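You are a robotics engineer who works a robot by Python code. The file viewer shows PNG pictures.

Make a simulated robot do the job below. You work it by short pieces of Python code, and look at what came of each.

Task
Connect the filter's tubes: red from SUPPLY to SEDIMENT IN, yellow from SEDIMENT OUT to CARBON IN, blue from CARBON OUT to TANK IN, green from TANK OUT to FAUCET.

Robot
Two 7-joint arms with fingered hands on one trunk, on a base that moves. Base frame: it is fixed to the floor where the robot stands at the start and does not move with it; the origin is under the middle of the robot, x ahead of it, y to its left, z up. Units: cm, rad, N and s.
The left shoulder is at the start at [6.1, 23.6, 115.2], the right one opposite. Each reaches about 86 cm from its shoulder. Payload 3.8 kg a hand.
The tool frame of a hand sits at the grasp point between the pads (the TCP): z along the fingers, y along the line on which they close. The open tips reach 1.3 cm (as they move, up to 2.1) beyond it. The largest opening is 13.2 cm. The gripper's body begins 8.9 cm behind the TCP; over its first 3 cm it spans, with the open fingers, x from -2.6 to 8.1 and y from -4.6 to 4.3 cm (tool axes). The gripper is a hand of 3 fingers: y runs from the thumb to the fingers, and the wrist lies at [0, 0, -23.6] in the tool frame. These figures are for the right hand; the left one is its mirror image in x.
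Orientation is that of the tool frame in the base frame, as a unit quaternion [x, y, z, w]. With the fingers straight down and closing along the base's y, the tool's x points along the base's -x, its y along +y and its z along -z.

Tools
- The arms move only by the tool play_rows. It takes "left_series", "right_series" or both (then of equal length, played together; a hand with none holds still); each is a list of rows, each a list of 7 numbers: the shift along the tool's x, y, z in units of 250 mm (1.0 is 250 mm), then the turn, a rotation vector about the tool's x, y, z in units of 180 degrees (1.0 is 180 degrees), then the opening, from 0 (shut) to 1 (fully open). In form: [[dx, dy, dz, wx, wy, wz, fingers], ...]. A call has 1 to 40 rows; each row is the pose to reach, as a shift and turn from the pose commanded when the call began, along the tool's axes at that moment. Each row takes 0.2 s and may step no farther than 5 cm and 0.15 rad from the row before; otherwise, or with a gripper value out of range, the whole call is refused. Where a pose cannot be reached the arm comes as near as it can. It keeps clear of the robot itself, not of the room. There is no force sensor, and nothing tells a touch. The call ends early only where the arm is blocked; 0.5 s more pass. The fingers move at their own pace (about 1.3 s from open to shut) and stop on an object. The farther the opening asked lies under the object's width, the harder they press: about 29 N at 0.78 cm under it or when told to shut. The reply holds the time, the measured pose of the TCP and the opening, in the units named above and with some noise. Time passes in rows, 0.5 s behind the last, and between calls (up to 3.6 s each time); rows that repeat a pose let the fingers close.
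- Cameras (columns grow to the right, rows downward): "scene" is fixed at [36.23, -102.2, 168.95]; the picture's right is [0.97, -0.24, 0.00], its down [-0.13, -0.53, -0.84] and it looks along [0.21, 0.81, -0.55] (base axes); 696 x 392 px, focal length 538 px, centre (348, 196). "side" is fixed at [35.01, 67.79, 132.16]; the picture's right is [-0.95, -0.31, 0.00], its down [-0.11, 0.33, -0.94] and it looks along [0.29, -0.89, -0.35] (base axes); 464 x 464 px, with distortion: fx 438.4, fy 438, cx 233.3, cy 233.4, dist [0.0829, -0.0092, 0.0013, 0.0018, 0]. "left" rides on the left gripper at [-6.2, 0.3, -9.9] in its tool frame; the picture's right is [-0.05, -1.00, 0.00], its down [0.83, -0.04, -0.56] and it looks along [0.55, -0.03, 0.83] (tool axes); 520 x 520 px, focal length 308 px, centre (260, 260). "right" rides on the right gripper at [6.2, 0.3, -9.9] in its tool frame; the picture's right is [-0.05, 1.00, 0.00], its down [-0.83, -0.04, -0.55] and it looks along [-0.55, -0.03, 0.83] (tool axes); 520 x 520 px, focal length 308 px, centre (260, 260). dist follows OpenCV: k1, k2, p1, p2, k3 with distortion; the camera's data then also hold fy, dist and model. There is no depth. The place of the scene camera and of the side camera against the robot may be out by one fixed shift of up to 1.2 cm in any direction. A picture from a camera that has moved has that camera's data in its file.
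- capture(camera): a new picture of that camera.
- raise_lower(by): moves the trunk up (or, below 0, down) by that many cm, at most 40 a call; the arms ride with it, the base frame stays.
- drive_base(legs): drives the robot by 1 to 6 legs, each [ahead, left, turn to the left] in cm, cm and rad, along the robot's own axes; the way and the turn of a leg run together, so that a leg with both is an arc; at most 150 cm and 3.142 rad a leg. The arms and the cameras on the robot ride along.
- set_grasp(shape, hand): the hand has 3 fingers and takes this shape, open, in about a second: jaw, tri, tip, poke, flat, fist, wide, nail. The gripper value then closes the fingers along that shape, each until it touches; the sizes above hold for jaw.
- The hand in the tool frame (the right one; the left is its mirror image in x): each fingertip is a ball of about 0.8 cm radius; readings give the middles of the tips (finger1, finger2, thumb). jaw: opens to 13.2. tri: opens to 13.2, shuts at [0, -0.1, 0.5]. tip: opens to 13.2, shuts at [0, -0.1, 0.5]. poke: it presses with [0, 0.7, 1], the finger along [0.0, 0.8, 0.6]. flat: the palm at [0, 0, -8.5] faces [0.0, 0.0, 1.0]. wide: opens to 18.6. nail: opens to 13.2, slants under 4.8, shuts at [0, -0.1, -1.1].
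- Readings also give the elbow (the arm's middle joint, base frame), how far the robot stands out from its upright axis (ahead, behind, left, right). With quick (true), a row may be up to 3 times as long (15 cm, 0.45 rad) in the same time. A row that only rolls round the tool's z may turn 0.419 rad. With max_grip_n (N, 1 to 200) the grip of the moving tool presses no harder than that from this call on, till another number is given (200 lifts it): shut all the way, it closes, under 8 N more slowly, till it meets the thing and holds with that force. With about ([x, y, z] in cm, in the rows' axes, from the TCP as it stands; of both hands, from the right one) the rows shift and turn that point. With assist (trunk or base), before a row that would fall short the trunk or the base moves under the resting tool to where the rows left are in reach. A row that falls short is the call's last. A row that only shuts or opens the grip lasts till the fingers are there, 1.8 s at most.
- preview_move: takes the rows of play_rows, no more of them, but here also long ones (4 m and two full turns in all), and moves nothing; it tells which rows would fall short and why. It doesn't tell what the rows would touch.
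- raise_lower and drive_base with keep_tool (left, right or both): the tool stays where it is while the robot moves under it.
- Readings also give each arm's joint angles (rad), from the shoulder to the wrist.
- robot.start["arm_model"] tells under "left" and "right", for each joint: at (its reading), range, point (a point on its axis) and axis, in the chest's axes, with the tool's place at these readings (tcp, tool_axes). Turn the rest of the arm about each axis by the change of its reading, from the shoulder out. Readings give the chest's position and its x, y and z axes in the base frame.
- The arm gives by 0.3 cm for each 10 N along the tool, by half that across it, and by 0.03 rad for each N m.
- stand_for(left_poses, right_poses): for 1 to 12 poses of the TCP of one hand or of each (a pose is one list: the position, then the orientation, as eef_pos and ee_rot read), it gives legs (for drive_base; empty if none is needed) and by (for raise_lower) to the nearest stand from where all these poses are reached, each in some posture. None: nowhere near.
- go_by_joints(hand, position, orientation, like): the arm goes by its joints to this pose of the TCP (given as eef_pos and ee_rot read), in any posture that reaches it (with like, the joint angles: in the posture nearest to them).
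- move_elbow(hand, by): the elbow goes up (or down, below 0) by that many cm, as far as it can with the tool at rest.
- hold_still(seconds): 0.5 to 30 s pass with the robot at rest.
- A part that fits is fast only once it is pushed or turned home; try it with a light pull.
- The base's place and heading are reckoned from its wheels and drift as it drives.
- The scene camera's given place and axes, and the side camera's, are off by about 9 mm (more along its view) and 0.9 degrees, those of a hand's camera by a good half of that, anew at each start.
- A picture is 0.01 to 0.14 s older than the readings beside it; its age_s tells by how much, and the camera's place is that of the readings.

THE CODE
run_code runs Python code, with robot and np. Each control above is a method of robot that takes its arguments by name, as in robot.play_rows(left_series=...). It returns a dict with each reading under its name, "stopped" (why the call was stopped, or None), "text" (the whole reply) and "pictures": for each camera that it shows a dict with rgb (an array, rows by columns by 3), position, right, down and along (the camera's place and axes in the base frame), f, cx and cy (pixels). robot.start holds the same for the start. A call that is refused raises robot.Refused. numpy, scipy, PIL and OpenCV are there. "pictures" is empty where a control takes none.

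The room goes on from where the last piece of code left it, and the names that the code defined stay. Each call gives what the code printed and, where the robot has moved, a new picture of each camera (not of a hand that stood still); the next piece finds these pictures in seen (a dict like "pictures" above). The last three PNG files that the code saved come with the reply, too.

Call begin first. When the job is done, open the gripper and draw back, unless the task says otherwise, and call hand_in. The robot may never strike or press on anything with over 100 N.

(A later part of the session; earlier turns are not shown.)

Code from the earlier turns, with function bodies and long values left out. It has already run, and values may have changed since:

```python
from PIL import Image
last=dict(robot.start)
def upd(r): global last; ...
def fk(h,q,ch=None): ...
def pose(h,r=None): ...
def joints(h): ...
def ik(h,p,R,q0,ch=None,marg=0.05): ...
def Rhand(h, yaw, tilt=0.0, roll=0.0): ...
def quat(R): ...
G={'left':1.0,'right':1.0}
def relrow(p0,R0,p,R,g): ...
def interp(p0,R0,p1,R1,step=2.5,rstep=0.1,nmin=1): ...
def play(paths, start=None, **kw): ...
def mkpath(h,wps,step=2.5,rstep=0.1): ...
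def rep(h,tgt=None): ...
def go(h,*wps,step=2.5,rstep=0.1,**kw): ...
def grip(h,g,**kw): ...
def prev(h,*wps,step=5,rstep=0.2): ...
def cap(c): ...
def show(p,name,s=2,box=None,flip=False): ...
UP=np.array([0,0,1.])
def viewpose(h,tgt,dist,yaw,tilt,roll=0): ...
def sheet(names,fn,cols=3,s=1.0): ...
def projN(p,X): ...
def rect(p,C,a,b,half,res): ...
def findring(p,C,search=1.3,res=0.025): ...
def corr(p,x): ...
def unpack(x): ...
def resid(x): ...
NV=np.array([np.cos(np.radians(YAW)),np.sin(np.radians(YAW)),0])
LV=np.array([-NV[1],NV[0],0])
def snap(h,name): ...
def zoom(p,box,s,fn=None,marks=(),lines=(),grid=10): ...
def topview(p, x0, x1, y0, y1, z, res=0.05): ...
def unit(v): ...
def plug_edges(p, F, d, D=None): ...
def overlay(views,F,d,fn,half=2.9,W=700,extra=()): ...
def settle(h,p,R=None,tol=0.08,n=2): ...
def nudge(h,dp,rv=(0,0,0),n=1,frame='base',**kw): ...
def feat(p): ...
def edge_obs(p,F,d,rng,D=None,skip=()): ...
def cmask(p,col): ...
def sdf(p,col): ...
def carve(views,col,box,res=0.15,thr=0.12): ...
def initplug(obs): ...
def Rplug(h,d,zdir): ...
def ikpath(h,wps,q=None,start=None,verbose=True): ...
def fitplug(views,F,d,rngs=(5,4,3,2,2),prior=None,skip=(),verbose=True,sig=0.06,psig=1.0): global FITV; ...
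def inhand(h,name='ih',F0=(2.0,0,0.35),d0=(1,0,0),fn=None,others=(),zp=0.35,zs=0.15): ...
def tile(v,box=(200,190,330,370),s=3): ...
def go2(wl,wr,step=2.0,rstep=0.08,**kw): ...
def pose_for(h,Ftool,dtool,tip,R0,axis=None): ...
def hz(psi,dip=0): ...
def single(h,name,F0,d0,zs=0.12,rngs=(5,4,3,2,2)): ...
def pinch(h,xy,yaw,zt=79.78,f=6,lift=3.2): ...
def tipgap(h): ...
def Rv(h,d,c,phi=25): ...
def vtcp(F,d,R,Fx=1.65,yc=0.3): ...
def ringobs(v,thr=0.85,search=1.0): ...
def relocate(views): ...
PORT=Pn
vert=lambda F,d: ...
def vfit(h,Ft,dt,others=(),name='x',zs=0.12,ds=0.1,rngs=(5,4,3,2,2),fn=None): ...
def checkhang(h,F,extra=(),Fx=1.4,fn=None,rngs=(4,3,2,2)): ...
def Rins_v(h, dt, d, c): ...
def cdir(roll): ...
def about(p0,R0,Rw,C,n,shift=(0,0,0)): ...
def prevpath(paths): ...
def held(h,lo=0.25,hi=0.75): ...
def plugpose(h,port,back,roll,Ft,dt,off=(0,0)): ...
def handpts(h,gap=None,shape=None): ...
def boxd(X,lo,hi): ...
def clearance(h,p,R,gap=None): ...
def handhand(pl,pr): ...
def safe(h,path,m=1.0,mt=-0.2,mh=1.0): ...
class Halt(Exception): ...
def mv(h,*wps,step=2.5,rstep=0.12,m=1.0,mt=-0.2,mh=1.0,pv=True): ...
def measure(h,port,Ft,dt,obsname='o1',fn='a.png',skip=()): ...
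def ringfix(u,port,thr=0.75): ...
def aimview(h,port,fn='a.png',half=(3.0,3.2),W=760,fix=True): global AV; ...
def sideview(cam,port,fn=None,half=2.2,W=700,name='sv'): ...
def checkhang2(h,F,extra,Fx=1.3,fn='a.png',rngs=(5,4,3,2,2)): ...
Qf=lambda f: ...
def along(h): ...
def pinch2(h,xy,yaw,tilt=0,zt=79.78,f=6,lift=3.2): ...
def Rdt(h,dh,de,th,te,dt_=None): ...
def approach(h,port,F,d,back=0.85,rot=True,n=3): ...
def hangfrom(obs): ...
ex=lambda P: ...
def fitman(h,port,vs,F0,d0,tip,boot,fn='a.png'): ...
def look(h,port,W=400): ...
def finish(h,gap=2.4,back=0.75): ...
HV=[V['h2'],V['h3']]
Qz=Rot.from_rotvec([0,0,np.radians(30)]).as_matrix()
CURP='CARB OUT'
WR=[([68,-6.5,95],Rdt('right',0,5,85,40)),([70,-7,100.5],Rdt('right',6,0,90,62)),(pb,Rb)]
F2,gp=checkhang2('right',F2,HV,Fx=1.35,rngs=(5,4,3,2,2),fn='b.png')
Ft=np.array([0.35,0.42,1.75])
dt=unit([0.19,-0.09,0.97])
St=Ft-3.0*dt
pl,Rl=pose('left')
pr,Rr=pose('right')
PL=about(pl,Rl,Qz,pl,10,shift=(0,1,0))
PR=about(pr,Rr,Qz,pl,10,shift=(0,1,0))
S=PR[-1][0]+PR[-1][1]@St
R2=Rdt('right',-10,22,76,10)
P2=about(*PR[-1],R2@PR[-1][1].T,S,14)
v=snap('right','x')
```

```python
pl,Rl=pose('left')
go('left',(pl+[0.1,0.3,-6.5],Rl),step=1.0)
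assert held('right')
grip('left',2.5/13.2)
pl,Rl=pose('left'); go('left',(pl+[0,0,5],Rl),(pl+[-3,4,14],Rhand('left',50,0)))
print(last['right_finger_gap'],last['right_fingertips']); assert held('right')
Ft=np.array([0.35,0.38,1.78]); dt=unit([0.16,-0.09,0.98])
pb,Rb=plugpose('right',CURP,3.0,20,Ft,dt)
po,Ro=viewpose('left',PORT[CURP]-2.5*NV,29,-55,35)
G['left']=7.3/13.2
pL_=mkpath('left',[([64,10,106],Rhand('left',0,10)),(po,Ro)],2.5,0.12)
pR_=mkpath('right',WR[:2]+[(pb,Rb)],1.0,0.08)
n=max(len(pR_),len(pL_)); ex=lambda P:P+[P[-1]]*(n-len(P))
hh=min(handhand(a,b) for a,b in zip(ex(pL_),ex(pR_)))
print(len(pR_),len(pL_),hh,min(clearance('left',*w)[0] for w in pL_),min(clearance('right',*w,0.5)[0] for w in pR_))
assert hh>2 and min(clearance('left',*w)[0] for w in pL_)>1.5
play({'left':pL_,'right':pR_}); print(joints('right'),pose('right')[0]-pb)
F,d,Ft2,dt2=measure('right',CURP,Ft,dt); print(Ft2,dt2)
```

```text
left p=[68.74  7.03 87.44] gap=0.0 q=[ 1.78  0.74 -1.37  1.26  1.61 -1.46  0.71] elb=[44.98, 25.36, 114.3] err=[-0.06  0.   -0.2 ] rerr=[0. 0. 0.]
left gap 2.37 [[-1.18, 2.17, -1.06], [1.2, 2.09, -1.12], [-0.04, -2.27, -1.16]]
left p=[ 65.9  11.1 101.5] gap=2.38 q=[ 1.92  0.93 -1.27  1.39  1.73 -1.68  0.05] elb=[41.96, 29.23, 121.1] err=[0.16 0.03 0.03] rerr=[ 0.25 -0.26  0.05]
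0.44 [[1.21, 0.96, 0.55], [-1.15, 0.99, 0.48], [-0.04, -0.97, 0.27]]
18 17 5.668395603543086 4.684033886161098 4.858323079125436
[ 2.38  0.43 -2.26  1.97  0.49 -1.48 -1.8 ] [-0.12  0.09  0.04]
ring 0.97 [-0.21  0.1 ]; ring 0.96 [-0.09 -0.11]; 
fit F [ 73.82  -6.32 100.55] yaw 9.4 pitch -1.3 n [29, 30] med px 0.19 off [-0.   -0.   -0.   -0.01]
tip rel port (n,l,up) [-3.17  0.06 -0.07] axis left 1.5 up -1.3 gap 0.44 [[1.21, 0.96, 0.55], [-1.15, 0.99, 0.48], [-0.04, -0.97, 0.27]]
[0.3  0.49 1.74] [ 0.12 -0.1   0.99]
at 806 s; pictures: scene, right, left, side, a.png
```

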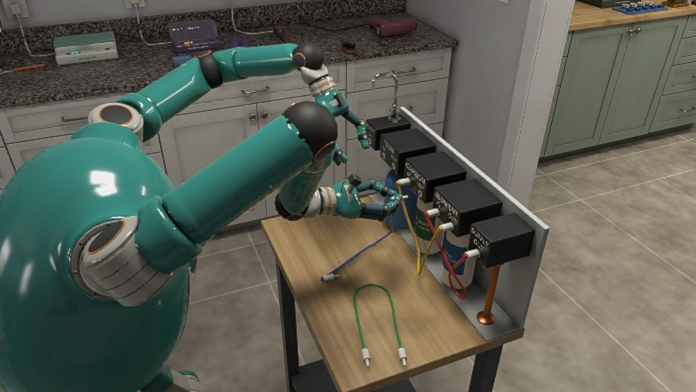

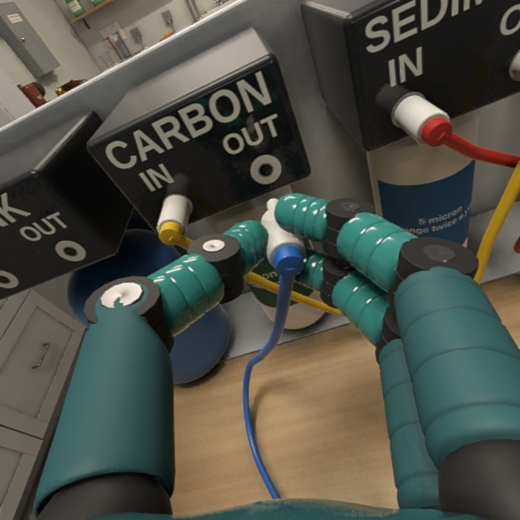

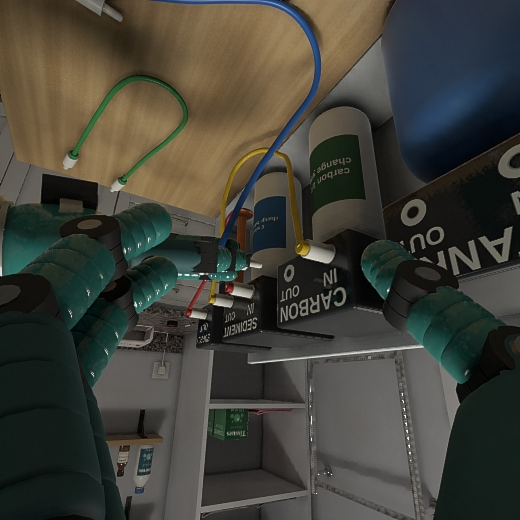

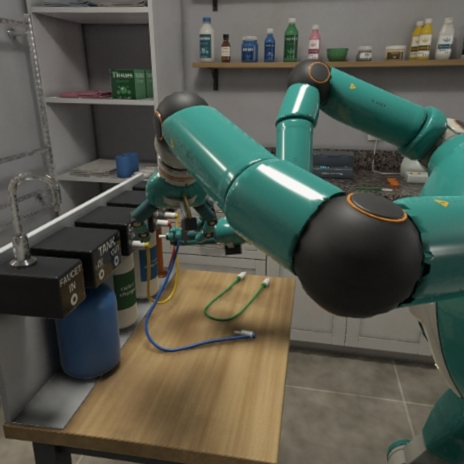

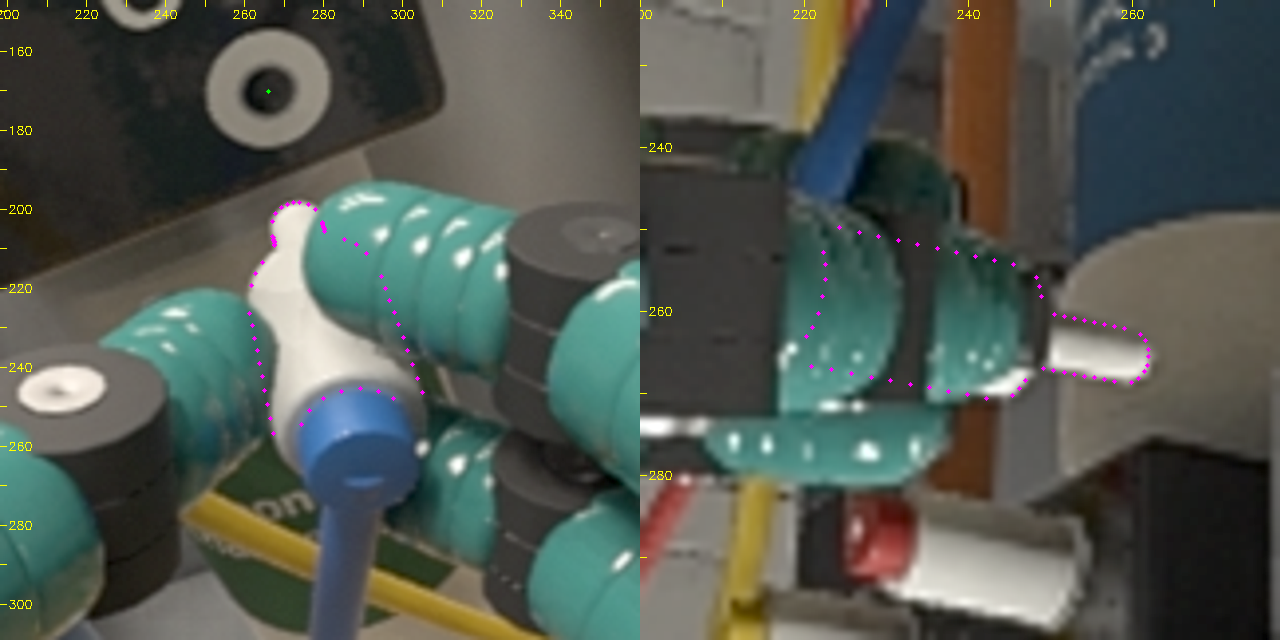

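```python
approach('right',CURP,F,d)
aimview('right',CURP)
```

```text
right moved [ 2.42  0.34 -0.05] now [ 74.46  -5.6  100.69] gap 0.44
no ring 0.54; ring 0.89 [-0.06 -0.12]; gap 0.44 [[1.21, 0.96, 0.55], [-1.15, 0.99, 0.48], [-0.04, -0.97, 0.27]]
at 808 s; pictures: scene, right, side, a.png
```

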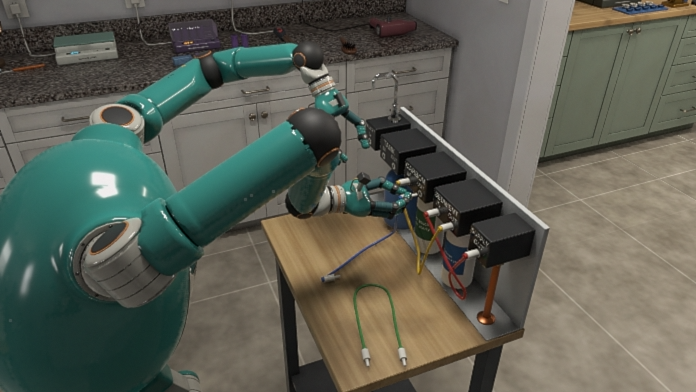

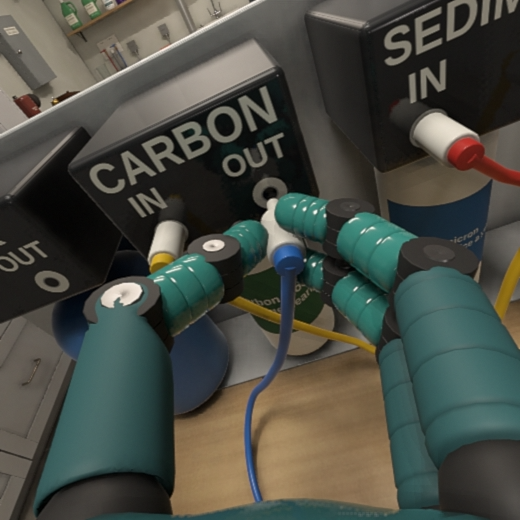

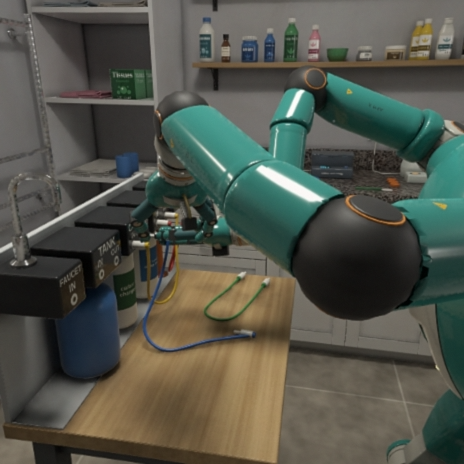

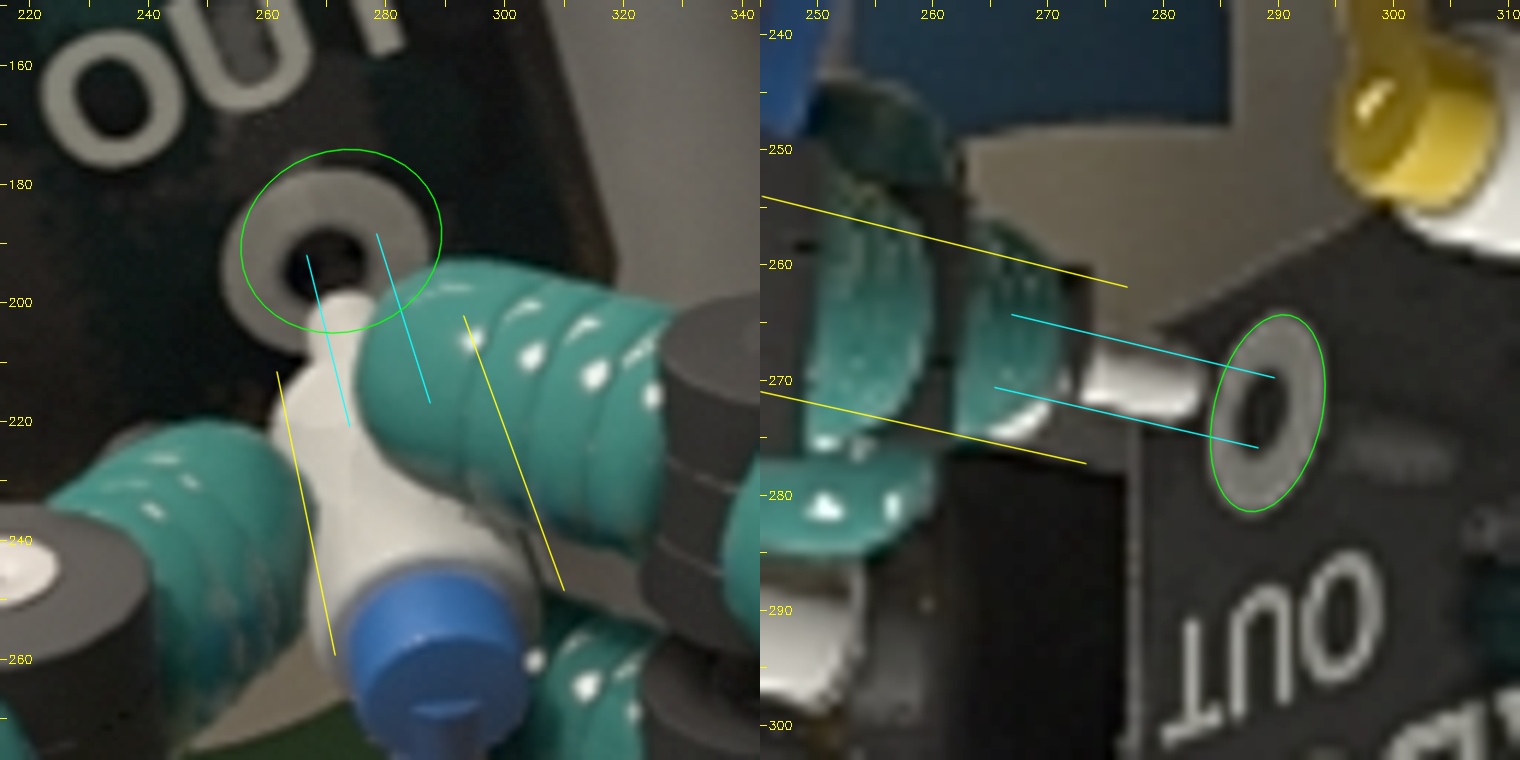

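```python
def push1(h,dv=np.zeros(3)):
    ims=[]; print(along(h))
    nudge(h,1.3*NV+dv,n=3); print(along(h)); ims.append(look(h,CURP))
    nudge(h,0.8*NV,n=2); print(along(h)); ims.append(look(h,CURP))
    nudge(h,0.3*NV,n=1); print(along(h)); ims.append(look(h,CURP))
    Image.fromarray(np.hstack(ims)).save('a.png'); print(last[h+'_fingertips'])
def push2(h,steps=(0.35,0.3,0.25)):
    ims=[]
    grip(h,0,max_grip_n=16); print(along(h))
    for s_ in steps:
        nudge(h,s_*NV,n=1); print(along(h)); ims.append(look(h,CURP))
    Image.fromarray(np.hstack(ims)).save('b.png'); print(last[h+'_fingertips'])
push1('right')
if along('right')>-2.4 and held('right',hi=0.9): push2('right')
```

```text
-4.035570762488921
right moved [1.18 0.32 0.11] now [ 75.64  -5.28 100.8 ] gap 0.41
-2.822655619148505
right moved [ 0.56  0.08 -0.08] now [ 76.2   -5.2  100.72] gap 0.46
-2.256973022398119
right moved [ 0.27 -0.03  0.01] now [ 76.47  -5.23 100.73] gap 0.5
-1.9937159613141007
[[1.19, 0.88, 0.39], [-1.15, 0.99, 0.48], [-0.03, -0.89, 0.3]]
right gap 0.4 [[1.2, 0.98, 0.5], [-1.15, 0.99, 0.48], [-0.06, -0.76, 0.28]]
-1.9739081265280456
right moved [-0.01  0.   -0.08] now [ 76.48  -5.23 100.65] gap 0.41
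-1.9838120439210658
right moved [0.39 0.06 0.09] now [ 76.87  -5.17 100.74] gap 0.46
-1.5892618485373655
right moved [0.05 0.01 0.01] now [ 76.92  -5.16 100.75] gap 0.46
-1.5383593587296294
[[1.2, 0.91, 0.39], [-1.13, 0.91, 0.51], [-0.06, -0.76, 0.28]]
at 816 s; pictures: scene, right, side, a.png, b.png
```

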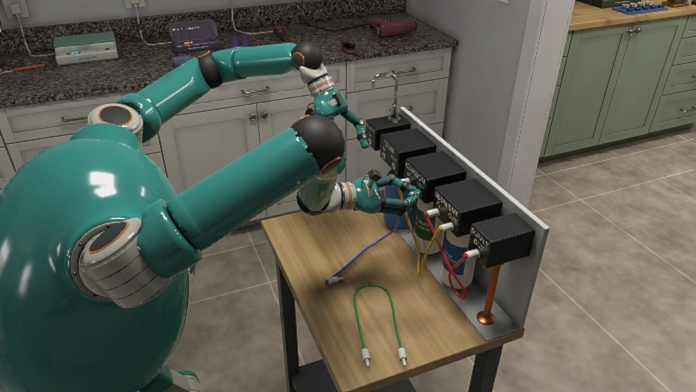

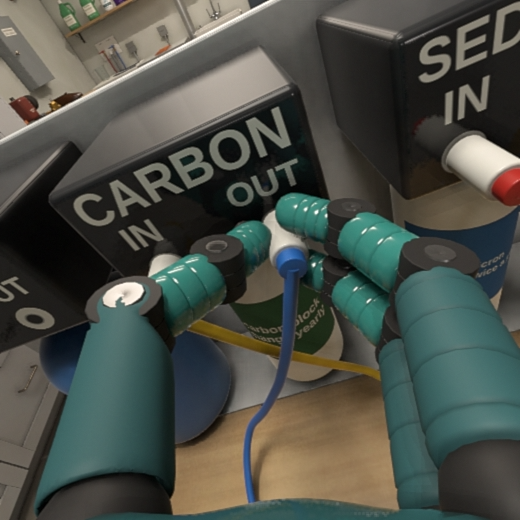

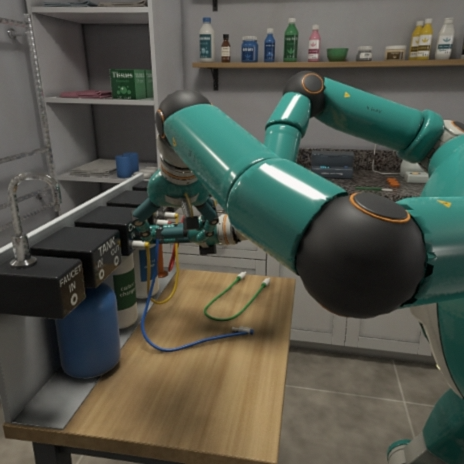

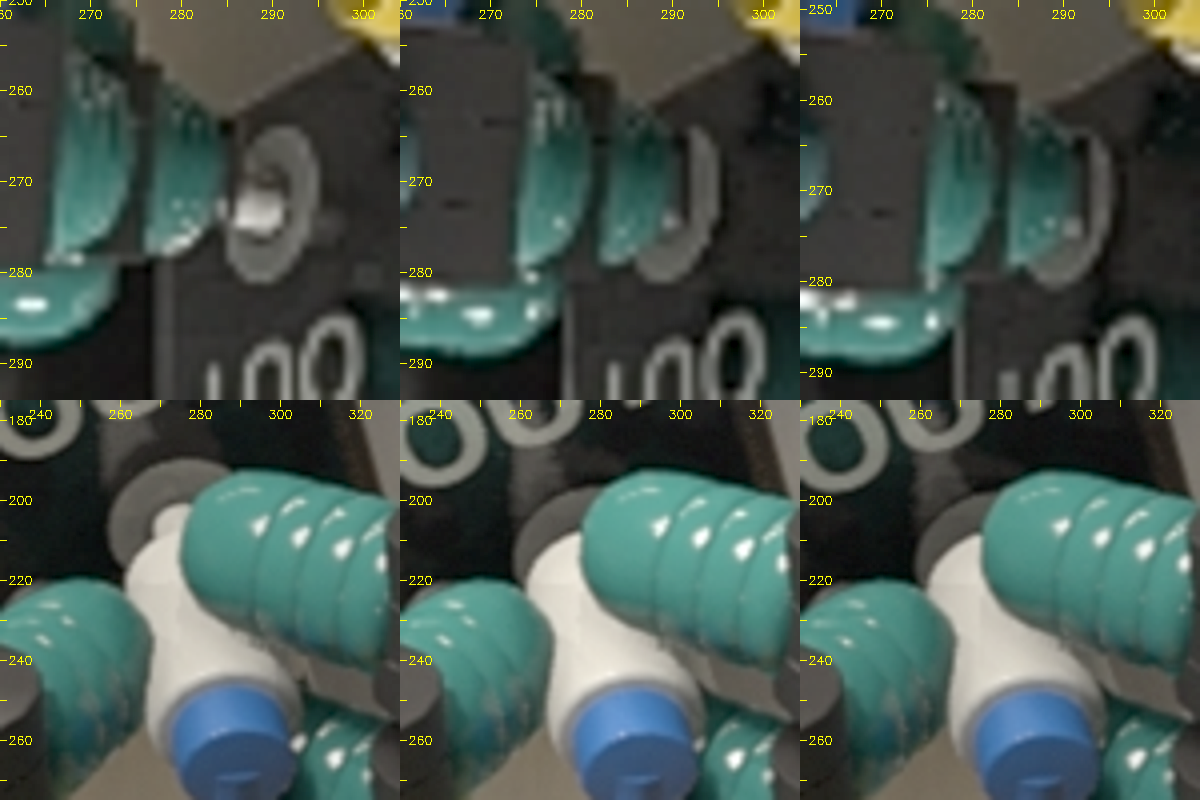

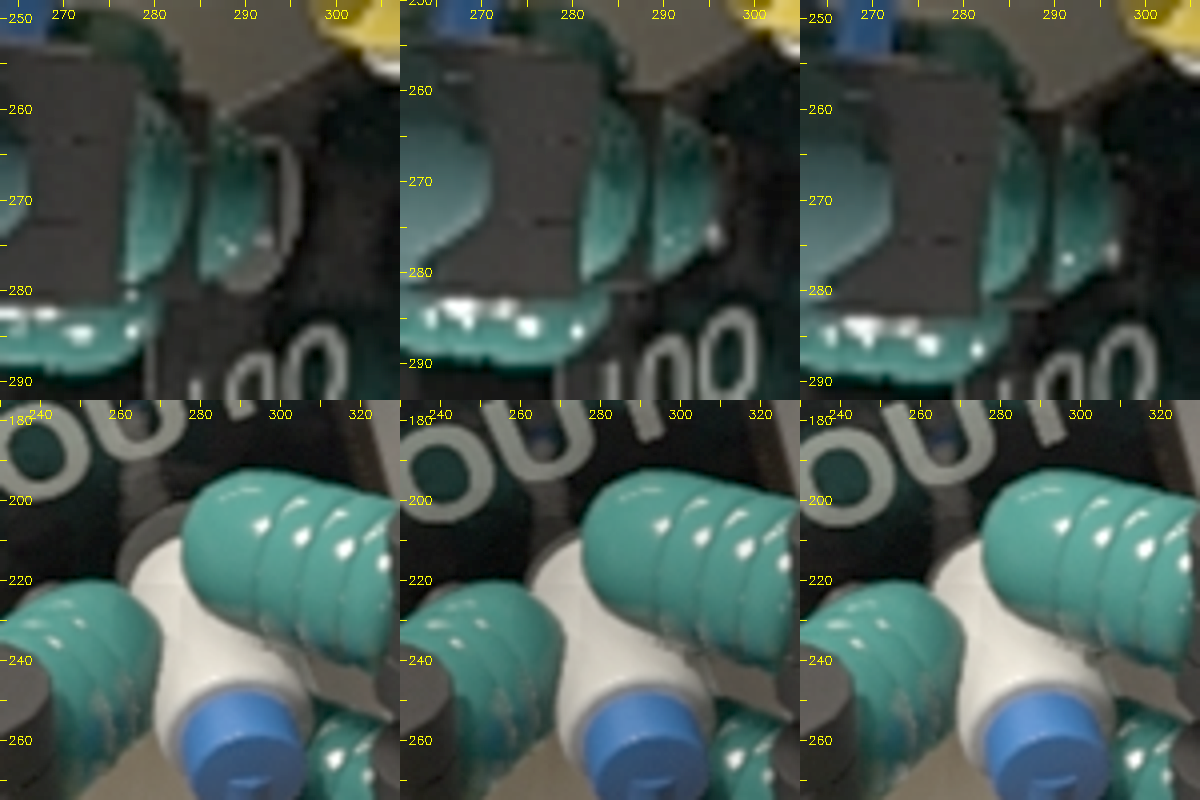

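```python
def finish(h,gap=2.3,back=0.8,more=0):
    ims=[]
    if more: nudge(h,more*NV,n=1); print(along(h))
    nudge(h,-back*NV,n=1); print(along(h)); ims.append(look(h,CURP))
    nudge(h,-0.32*NV,n=1); print(along(h)); ims.append(look(h,CURP))
    nudge(h,0.25*NV,n=1); print(along(h))
    grip(h,gap/13.2,max_grip_n=6); ims.append(look(h,CURP))
    p,R=pose(h); go(h,(p-2*NV+0.6*UP,R),(p-7*NV+2.5*UP,R),step=1.2); ims.append(look(h,CURP))
    Image.fromarray(np.hstack(ims)).save('a.png')
finish('right',back=0.85)
```

```text
right moved [-0.08 -0.03  0.  ] now [ 76.84  -5.19 100.75] gap 0.42
-1.6217394064016384
right moved [-0.17 -0.06  0.16] now [ 76.67  -5.25 100.91] gap 0.34
-1.7984034191386904
right moved [0.01 0.   0.  ] now [ 76.68  -5.25 100.91] gap 0.34
-1.7884995017456558
right gap 2.54 [[1.16, 2.0, 0.5], [-1.2, 2.06, 0.52], [0.01, -2.08, 0.46]]
right p=[ 69.73  -6.03 103.16] gap=2.5 q=[ 2.4   0.47 -2.18  2.05  0.53 -1.59 -1.85] elb=[49.51, -26.26, 130.36] err=[0.02 0.21 0.  ] rerr=[ 0.06  0.04 -0.25]
at 821 s; pictures: scene, right, side, a.png
```

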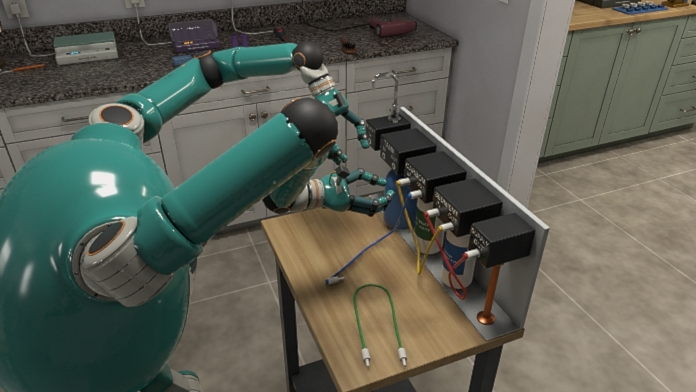

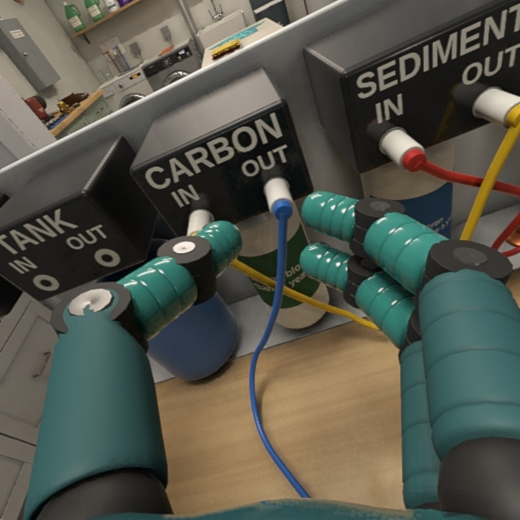

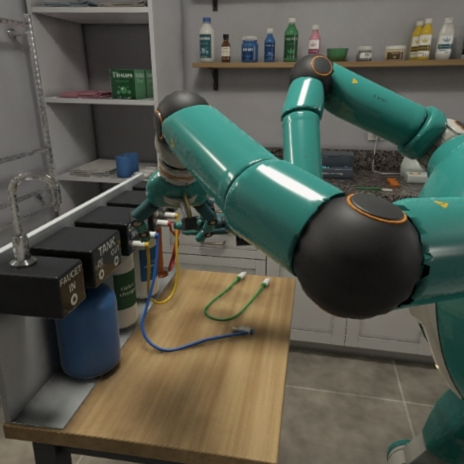

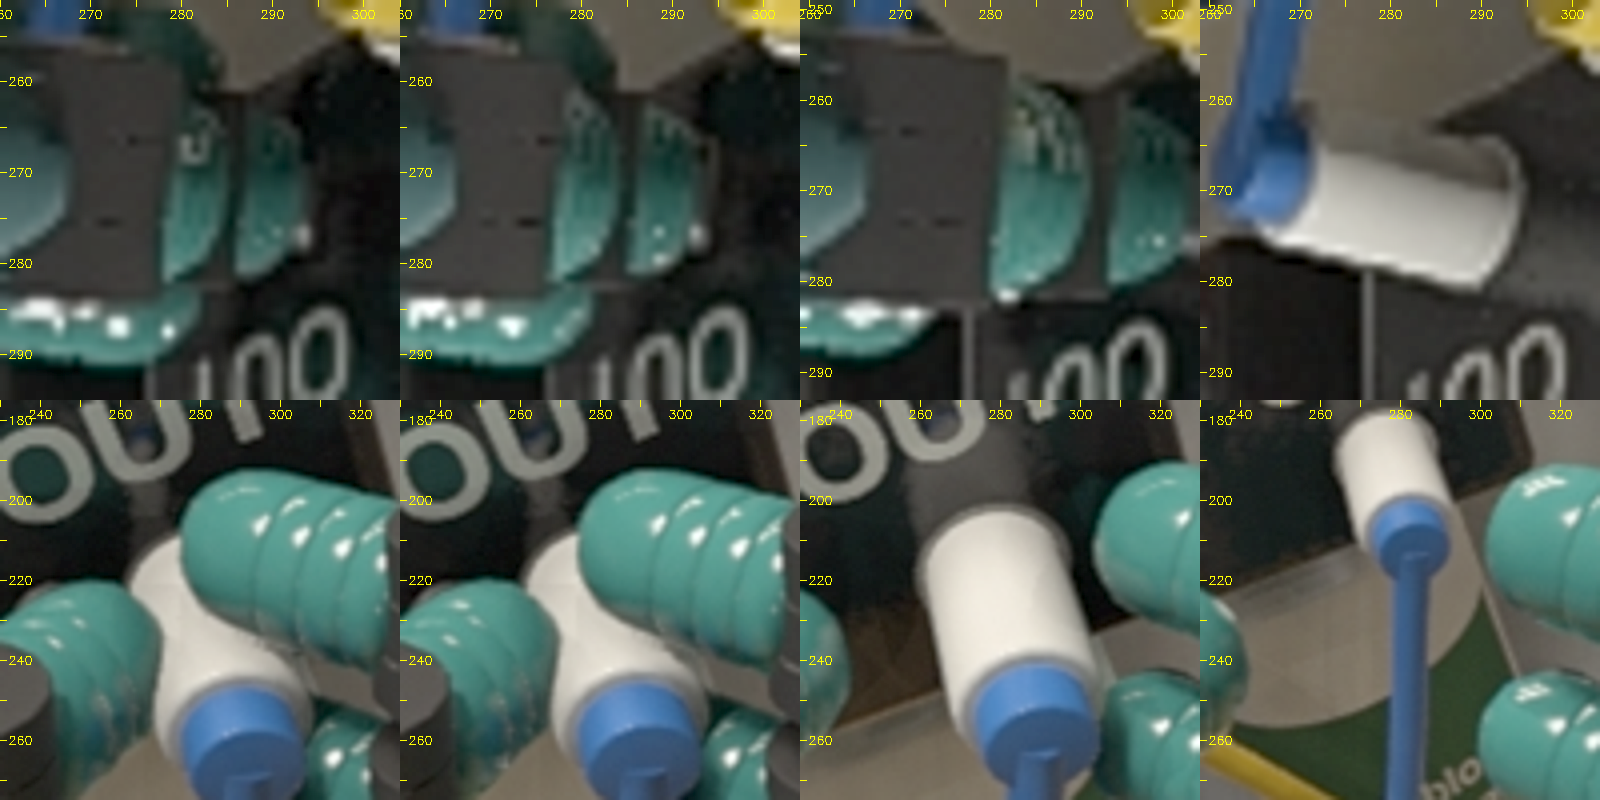

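```python
G['right']=5/13.2
mv('left',([58,12,104],Rhand('left',-50,25)))
W=[([65,-9,102],Rdt('right',350,25,85,30)),([60,-14,99],Rhand('right',60,15))]
ikpath('right',W); mv('right',*W)
print(last['stands out'],last['robot x, y, heading'])
r=upd(robot.drive_base(legs=[[0,14,0]])); print(r['stopped'],r['robot x, y, heading'],pose('left')[0],pose('right')[0],r['chest position'])
```

```text
left [ 57.72  12.01 103.98] err 0.28 q [ 1.63  1.4  -0.95  2.    1.8  -1.3  -1.57] gap 7.24
  ik [ 65.  -9. 102.] q [ 2.29  0.7  -1.79  2.12  0.95 -1.57 -1.4 ] e 0.00 worst 0.00 elbow [ 51.27 -33.6  129.19] wrist [ 45.44  -7.82 115.21]
  ik [ 60. -14.  99.] q [ 2.01  1.13 -1.44  2.    1.73 -1.22 -1.17] e 0.00 worst 0.00 elbow [ 49.78 -48.24 124.24] wrist [ 56.94 -19.3  121.83]
right [ 60.17 -14.    98.97] err 0.17 q [ 1.99  1.13 -1.41  1.99  1.72 -1.24 -1.17] gap 5.06
[54.3, 28.0, 55.9, 47.9] [12.46, -11.97, 0.137]
None [10.28, 1.82, 0.145] [ 55.86  25.7  103.97] [58.21 -0.36 98.84] [12.15, 1.91, 113.75]
at 829 s; pictures: scene, right, left, side
```

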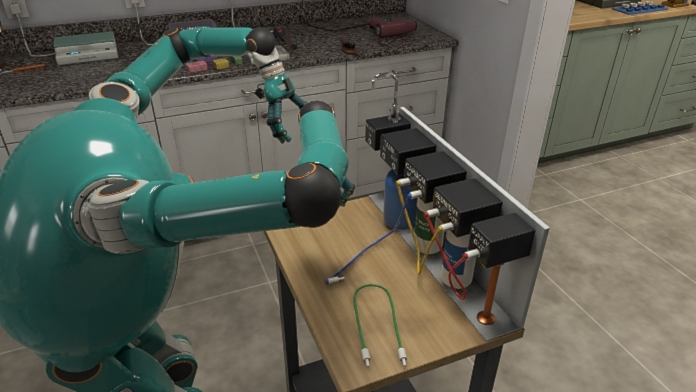

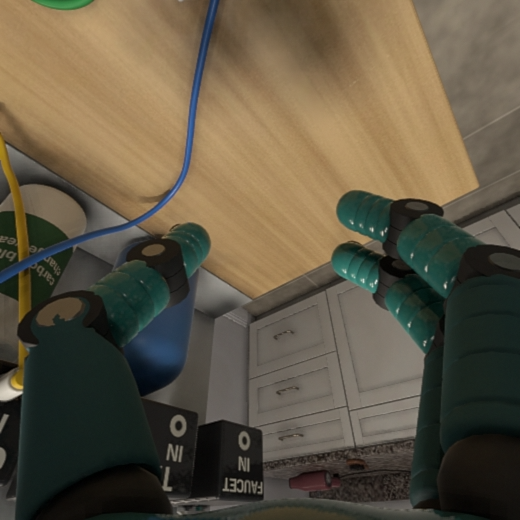

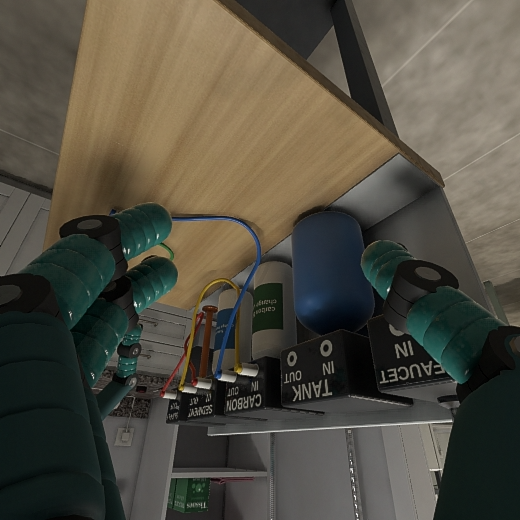

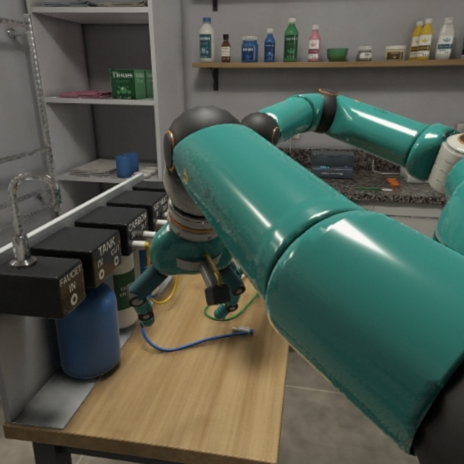

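```python
C=(PORT['TANK IN'])
G['left']=9/13.2; G['right']=9/13.2
pl_,Rl_=viewpose('left',C+4*LV,26,-35,40); pr_,Rr_=viewpose('right',C,27,55,40)
print(pl_,pr_,handhand((pl_,Rl_),(pr_,Rr_)))
ikpath('left',[(pl_,Rl_)]); ikpath('right',[(pr_,Rr_)])
mv('left',(pl_,Rl_)); mv('right',(pr_,Rr_))
a=snap('left','c1'); b=snap('right','c2')
for v in (a,b):
    for k in ('TANK OUT','TANK IN','FAUCET'):
        f=findring(v,PORT[k]); print(k,f and (np.round(f[0]-projN(v,PORT[k]),1),round(f[1],2)))
```

```text
[ 63.81  24.59 104.22] [ 67.07   1.27 104.5 ] 12.340050425378283
  ik [ 63.81  24.59 104.22] q [ 1.58  1.34 -0.96  1.95  1.54 -1.04 -1.29] e 0.00 worst 0.00 elbow [ 29.84  53.56 117.66] wrist [ 51.36  33.31 122.33]
  ik [ 67.07   1.27 104.5 ] q [ 1.89  1.25 -1.32  1.93  1.57 -0.9  -1.2 ] e 0.00 worst 0.00 elbow [ 46.07 -38.44 122.22] wrist [ 58.36 -11.18 122.6 ]
left [ 63.68  24.66 104.  ] err 0.26 q [ 1.57  1.34 -0.94  1.96  1.53 -1.04 -1.29] gap 8.82
right [ 67.05   1.37 104.51] err 0.10 q [ 1.89  1.25 -1.31  1.93  1.57 -0.9  -1.21] gap 8.74
TANK OUT (array([-1. , -0.4]), 0.97)
TANK IN (array([-1. , -0.6]), 0.97)
FAUCET (array([-0.5, -1.2]), 0.97)
TANK OUT (array([-0.3, -0.5]), 0.98)
TANK IN (array([-0.2, -0.4]), 0.98)
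FAUCET (array([-0.5, -0.3]), 0.97)
at 832 s; pictures: scene, right, left, side
```

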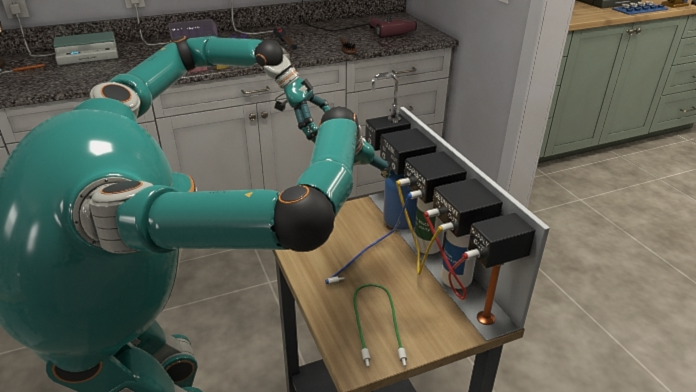

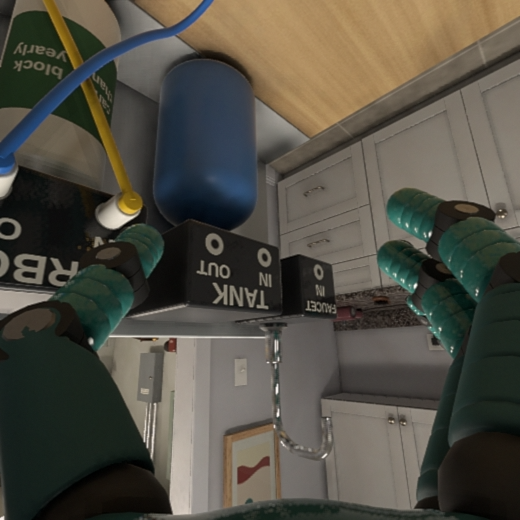

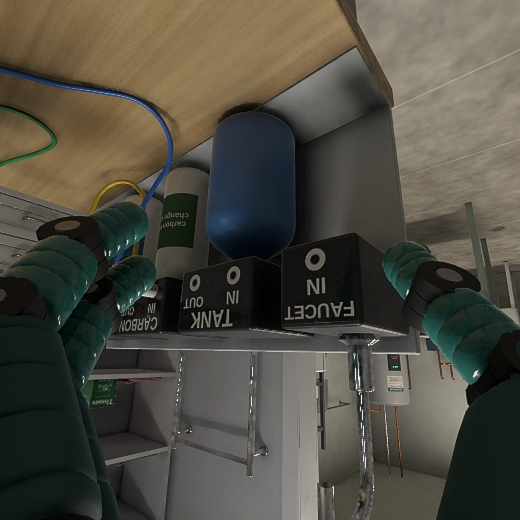

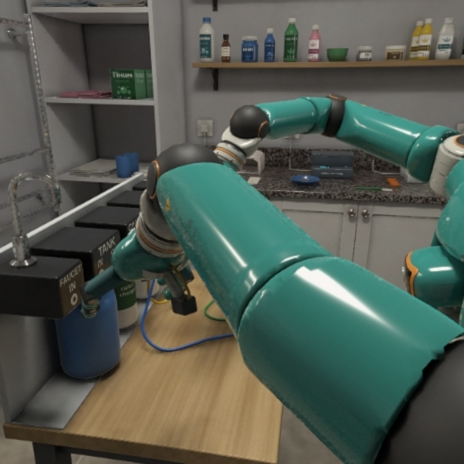

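```python
G['left']=5/13.2
pL,RL=viewpose('left',[62,2,84],34,-60,18); print(pL)
mv('left',(pL,RL))
mv('right',([62,-3,96],Rhand('right',35,5)))
upd(robot.set_grasp(shape='nail',hand='right')); G['right']=1.0
grip('right',1.9/13.2,max_grip_n=6)
mv('right',([66,-1,89],Rhand('right',33,0)),mt=-2)
v=snap('right','p1'); w=snap('left','p2')
Image.fromarray(np.hstack([topview(v,52,78,-13,9,80.3,0.03),topview(w,52,78,-13,9,80.3,0.03)])).save('b.png')
```

```text
[52.52 16.99 97.54]
left [52.59 16.9  97.73] err 0.22 q [ 1.67  1.14 -1.06  2.08  1.66 -1.36 -1.43] gap 5.0
right [61.91 -3.18 96.11] err 0.23 q [ 1.96  1.03 -1.46  1.77  1.73 -1.39 -0.89] gap 8.73
right gap 1.95 [[1.21, 1.69, -1.07], [-1.19, 1.77, -1.08], [-0.02, -1.9, -1.26]]
right [65.91 -0.93 88.63] err 0.39 q [ 1.87  0.83 -1.53  1.47  1.71 -1.36 -0.98] gap 1.95
at 840 s; pictures: scene, right, left, side, b.png
```

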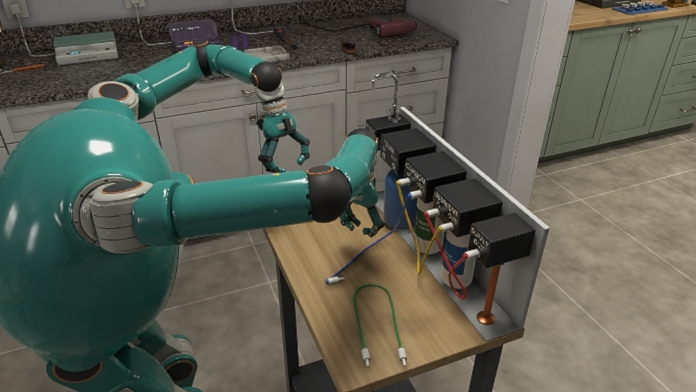

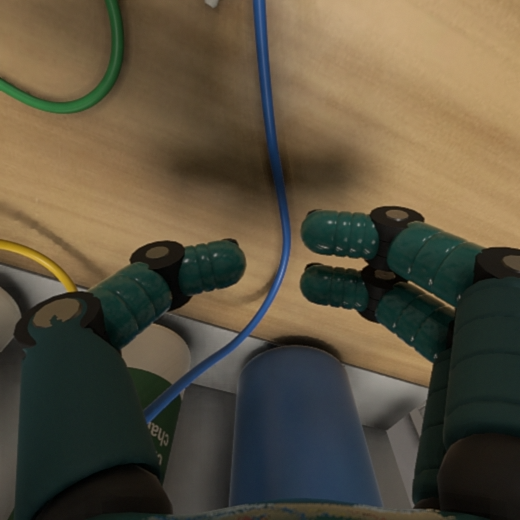

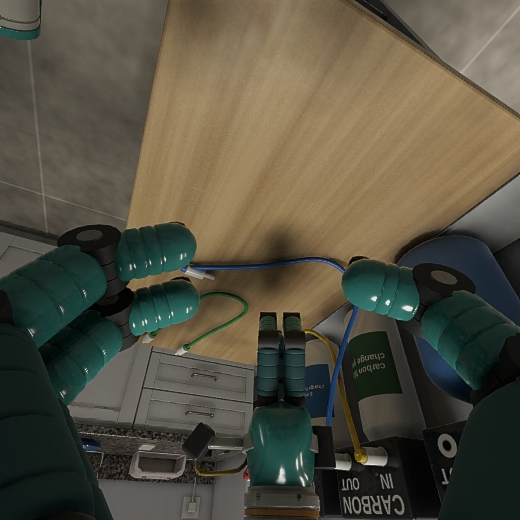

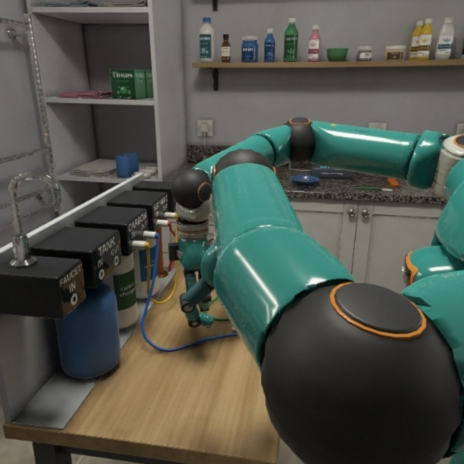

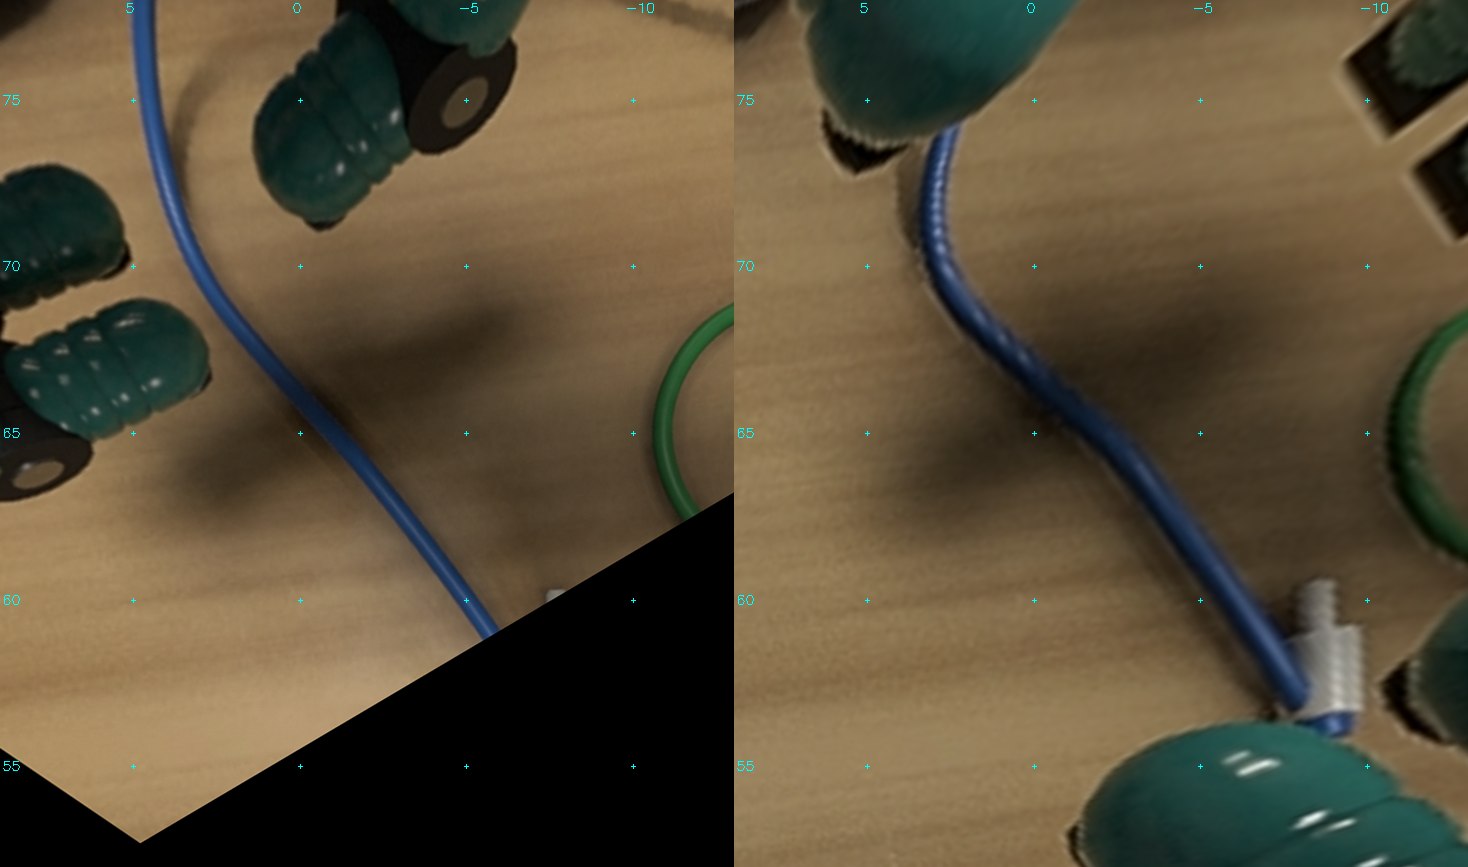

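```python
pa,Ra=viewpose('left',[56,25,88],22,-70,30); print(pa)
mv('left',(pa+[0,0,3],Ra))
pinch2('right',(66.35,0.3),40,0,zt=79.95)
assert tipgap('right')>1.45
W=[([66,4,88],Rhand('right',28)),([65,11,93],Rhand('right',-10)),([65.5,16,95],Rhand('right',-52))]
ikpath('right',W)
mv('right',*W,step=1.0,rstep=0.06,mt=-2)
upd(robot.hold_still(seconds=0.5))
w=snap('left','h1'); show(w,'a.png',2); print(tipgap('right'))
```

```text
[52.45 33.71 92.25]
left [52.57 33.79 95.17] err 0.17 q [ 1.26  1.6  -0.91  1.93  2.03 -1.11 -2.37] gap 5.0
right p=[66.19  0.39 82.01] gap=1.95 q=[ 1.78  0.73 -1.57  1.37  1.65 -1.28 -1.12] elb=[52.49, -24.56, 114.3] err=[-0.16  0.09 -0.14] rerr=[-0.01  0.36  0.13]
right p=[66.3   0.33 80.09] gap=1.95 q=[ 1.75  0.71 -1.58  1.35  1.62 -1.25 -1.11] elb=[52.27, -24.46, 113.45] err=[-0.05  0.03  0.14] rerr=[-0.18 -0.19  0.13]
right gap 0.0 [[1.2, 0.49, -0.89], [-1.13, 0.46, -0.99], [0.03, -1.06, -1.04]]
right moved [-0.01 -0.01  3.05] now [66.29  0.32 83.19] gap 0.0
[[1.2, 0.49, -0.89], [-1.13, 0.46, -0.99], [0.0, -0.95, -1.1]] tipgap 1.4249999999999998
Traceback (most recent call last):
  File "code166", line 4, in <module>
    assert tipgap('right')>1.45
           ^^^^^^^^^^^^^^^^^^^^
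AssertionError
at 849 s; pictures: scene, right, left, side
```

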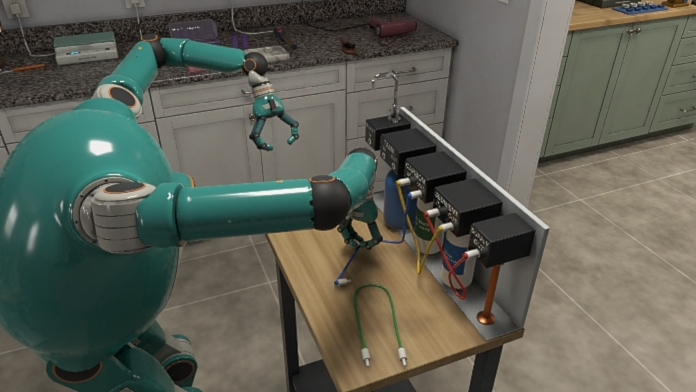

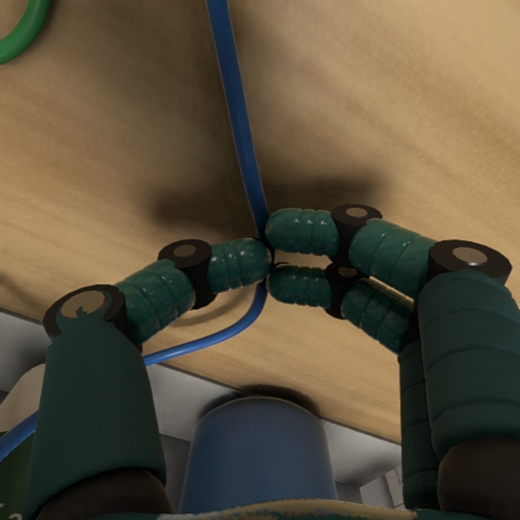

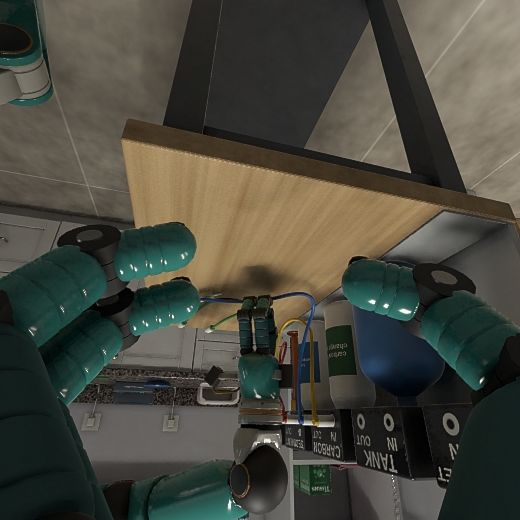

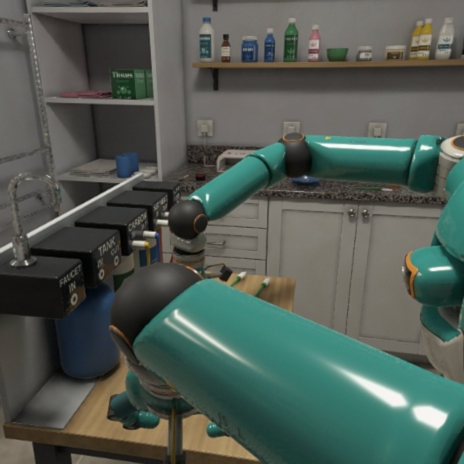

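```python
W=[([66,4,88],Rhand('right',28)),([65,11,93],Rhand('right',-10)),([65.5,16,95],Rhand('right',-52))]
ikpath('right',W)
mv('right',*W,step=1.0,rstep=0.06,mt=-2)
upd(robot.hold_still(seconds=0.5))
w=snap('left','h1'); show(w,'a.png',2); print(tipgap('right'))
```

```text
ik [66.  4. 88.] q [ 1.89  0.68 -1.54  1.34  1.72 -1.37 -0.88] e 0.00 worst 0.00 elbow [ 52.22 -21.94 117.28] wrist [ 66.     4.   111.63]
  ik [65. 11. 93.] q [ 2.02  0.51 -1.53  1.17  1.81 -1.44 -0.2 ] e 0.00 worst 0.00 elbow [ 51.58 -15.53 119.83] wrist [ 65.    11.   116.63]
  ik [65.5 16.  95. ] q [ 2.09  0.33 -1.55  0.89  1.88 -1.48  0.45] e 0.00 worst 0.00 elbow [ 49.92  -9.46 120.37] wrist [ 65.5   16.01 118.63]
right [65.71 15.89 95.04] err 0.24 q [ 2.08  0.34 -1.55  0.89  1.88 -1.48  0.45] gap 0.0
1.4249999999999998
at 856 s; pictures: scene, right, side, a.png
```

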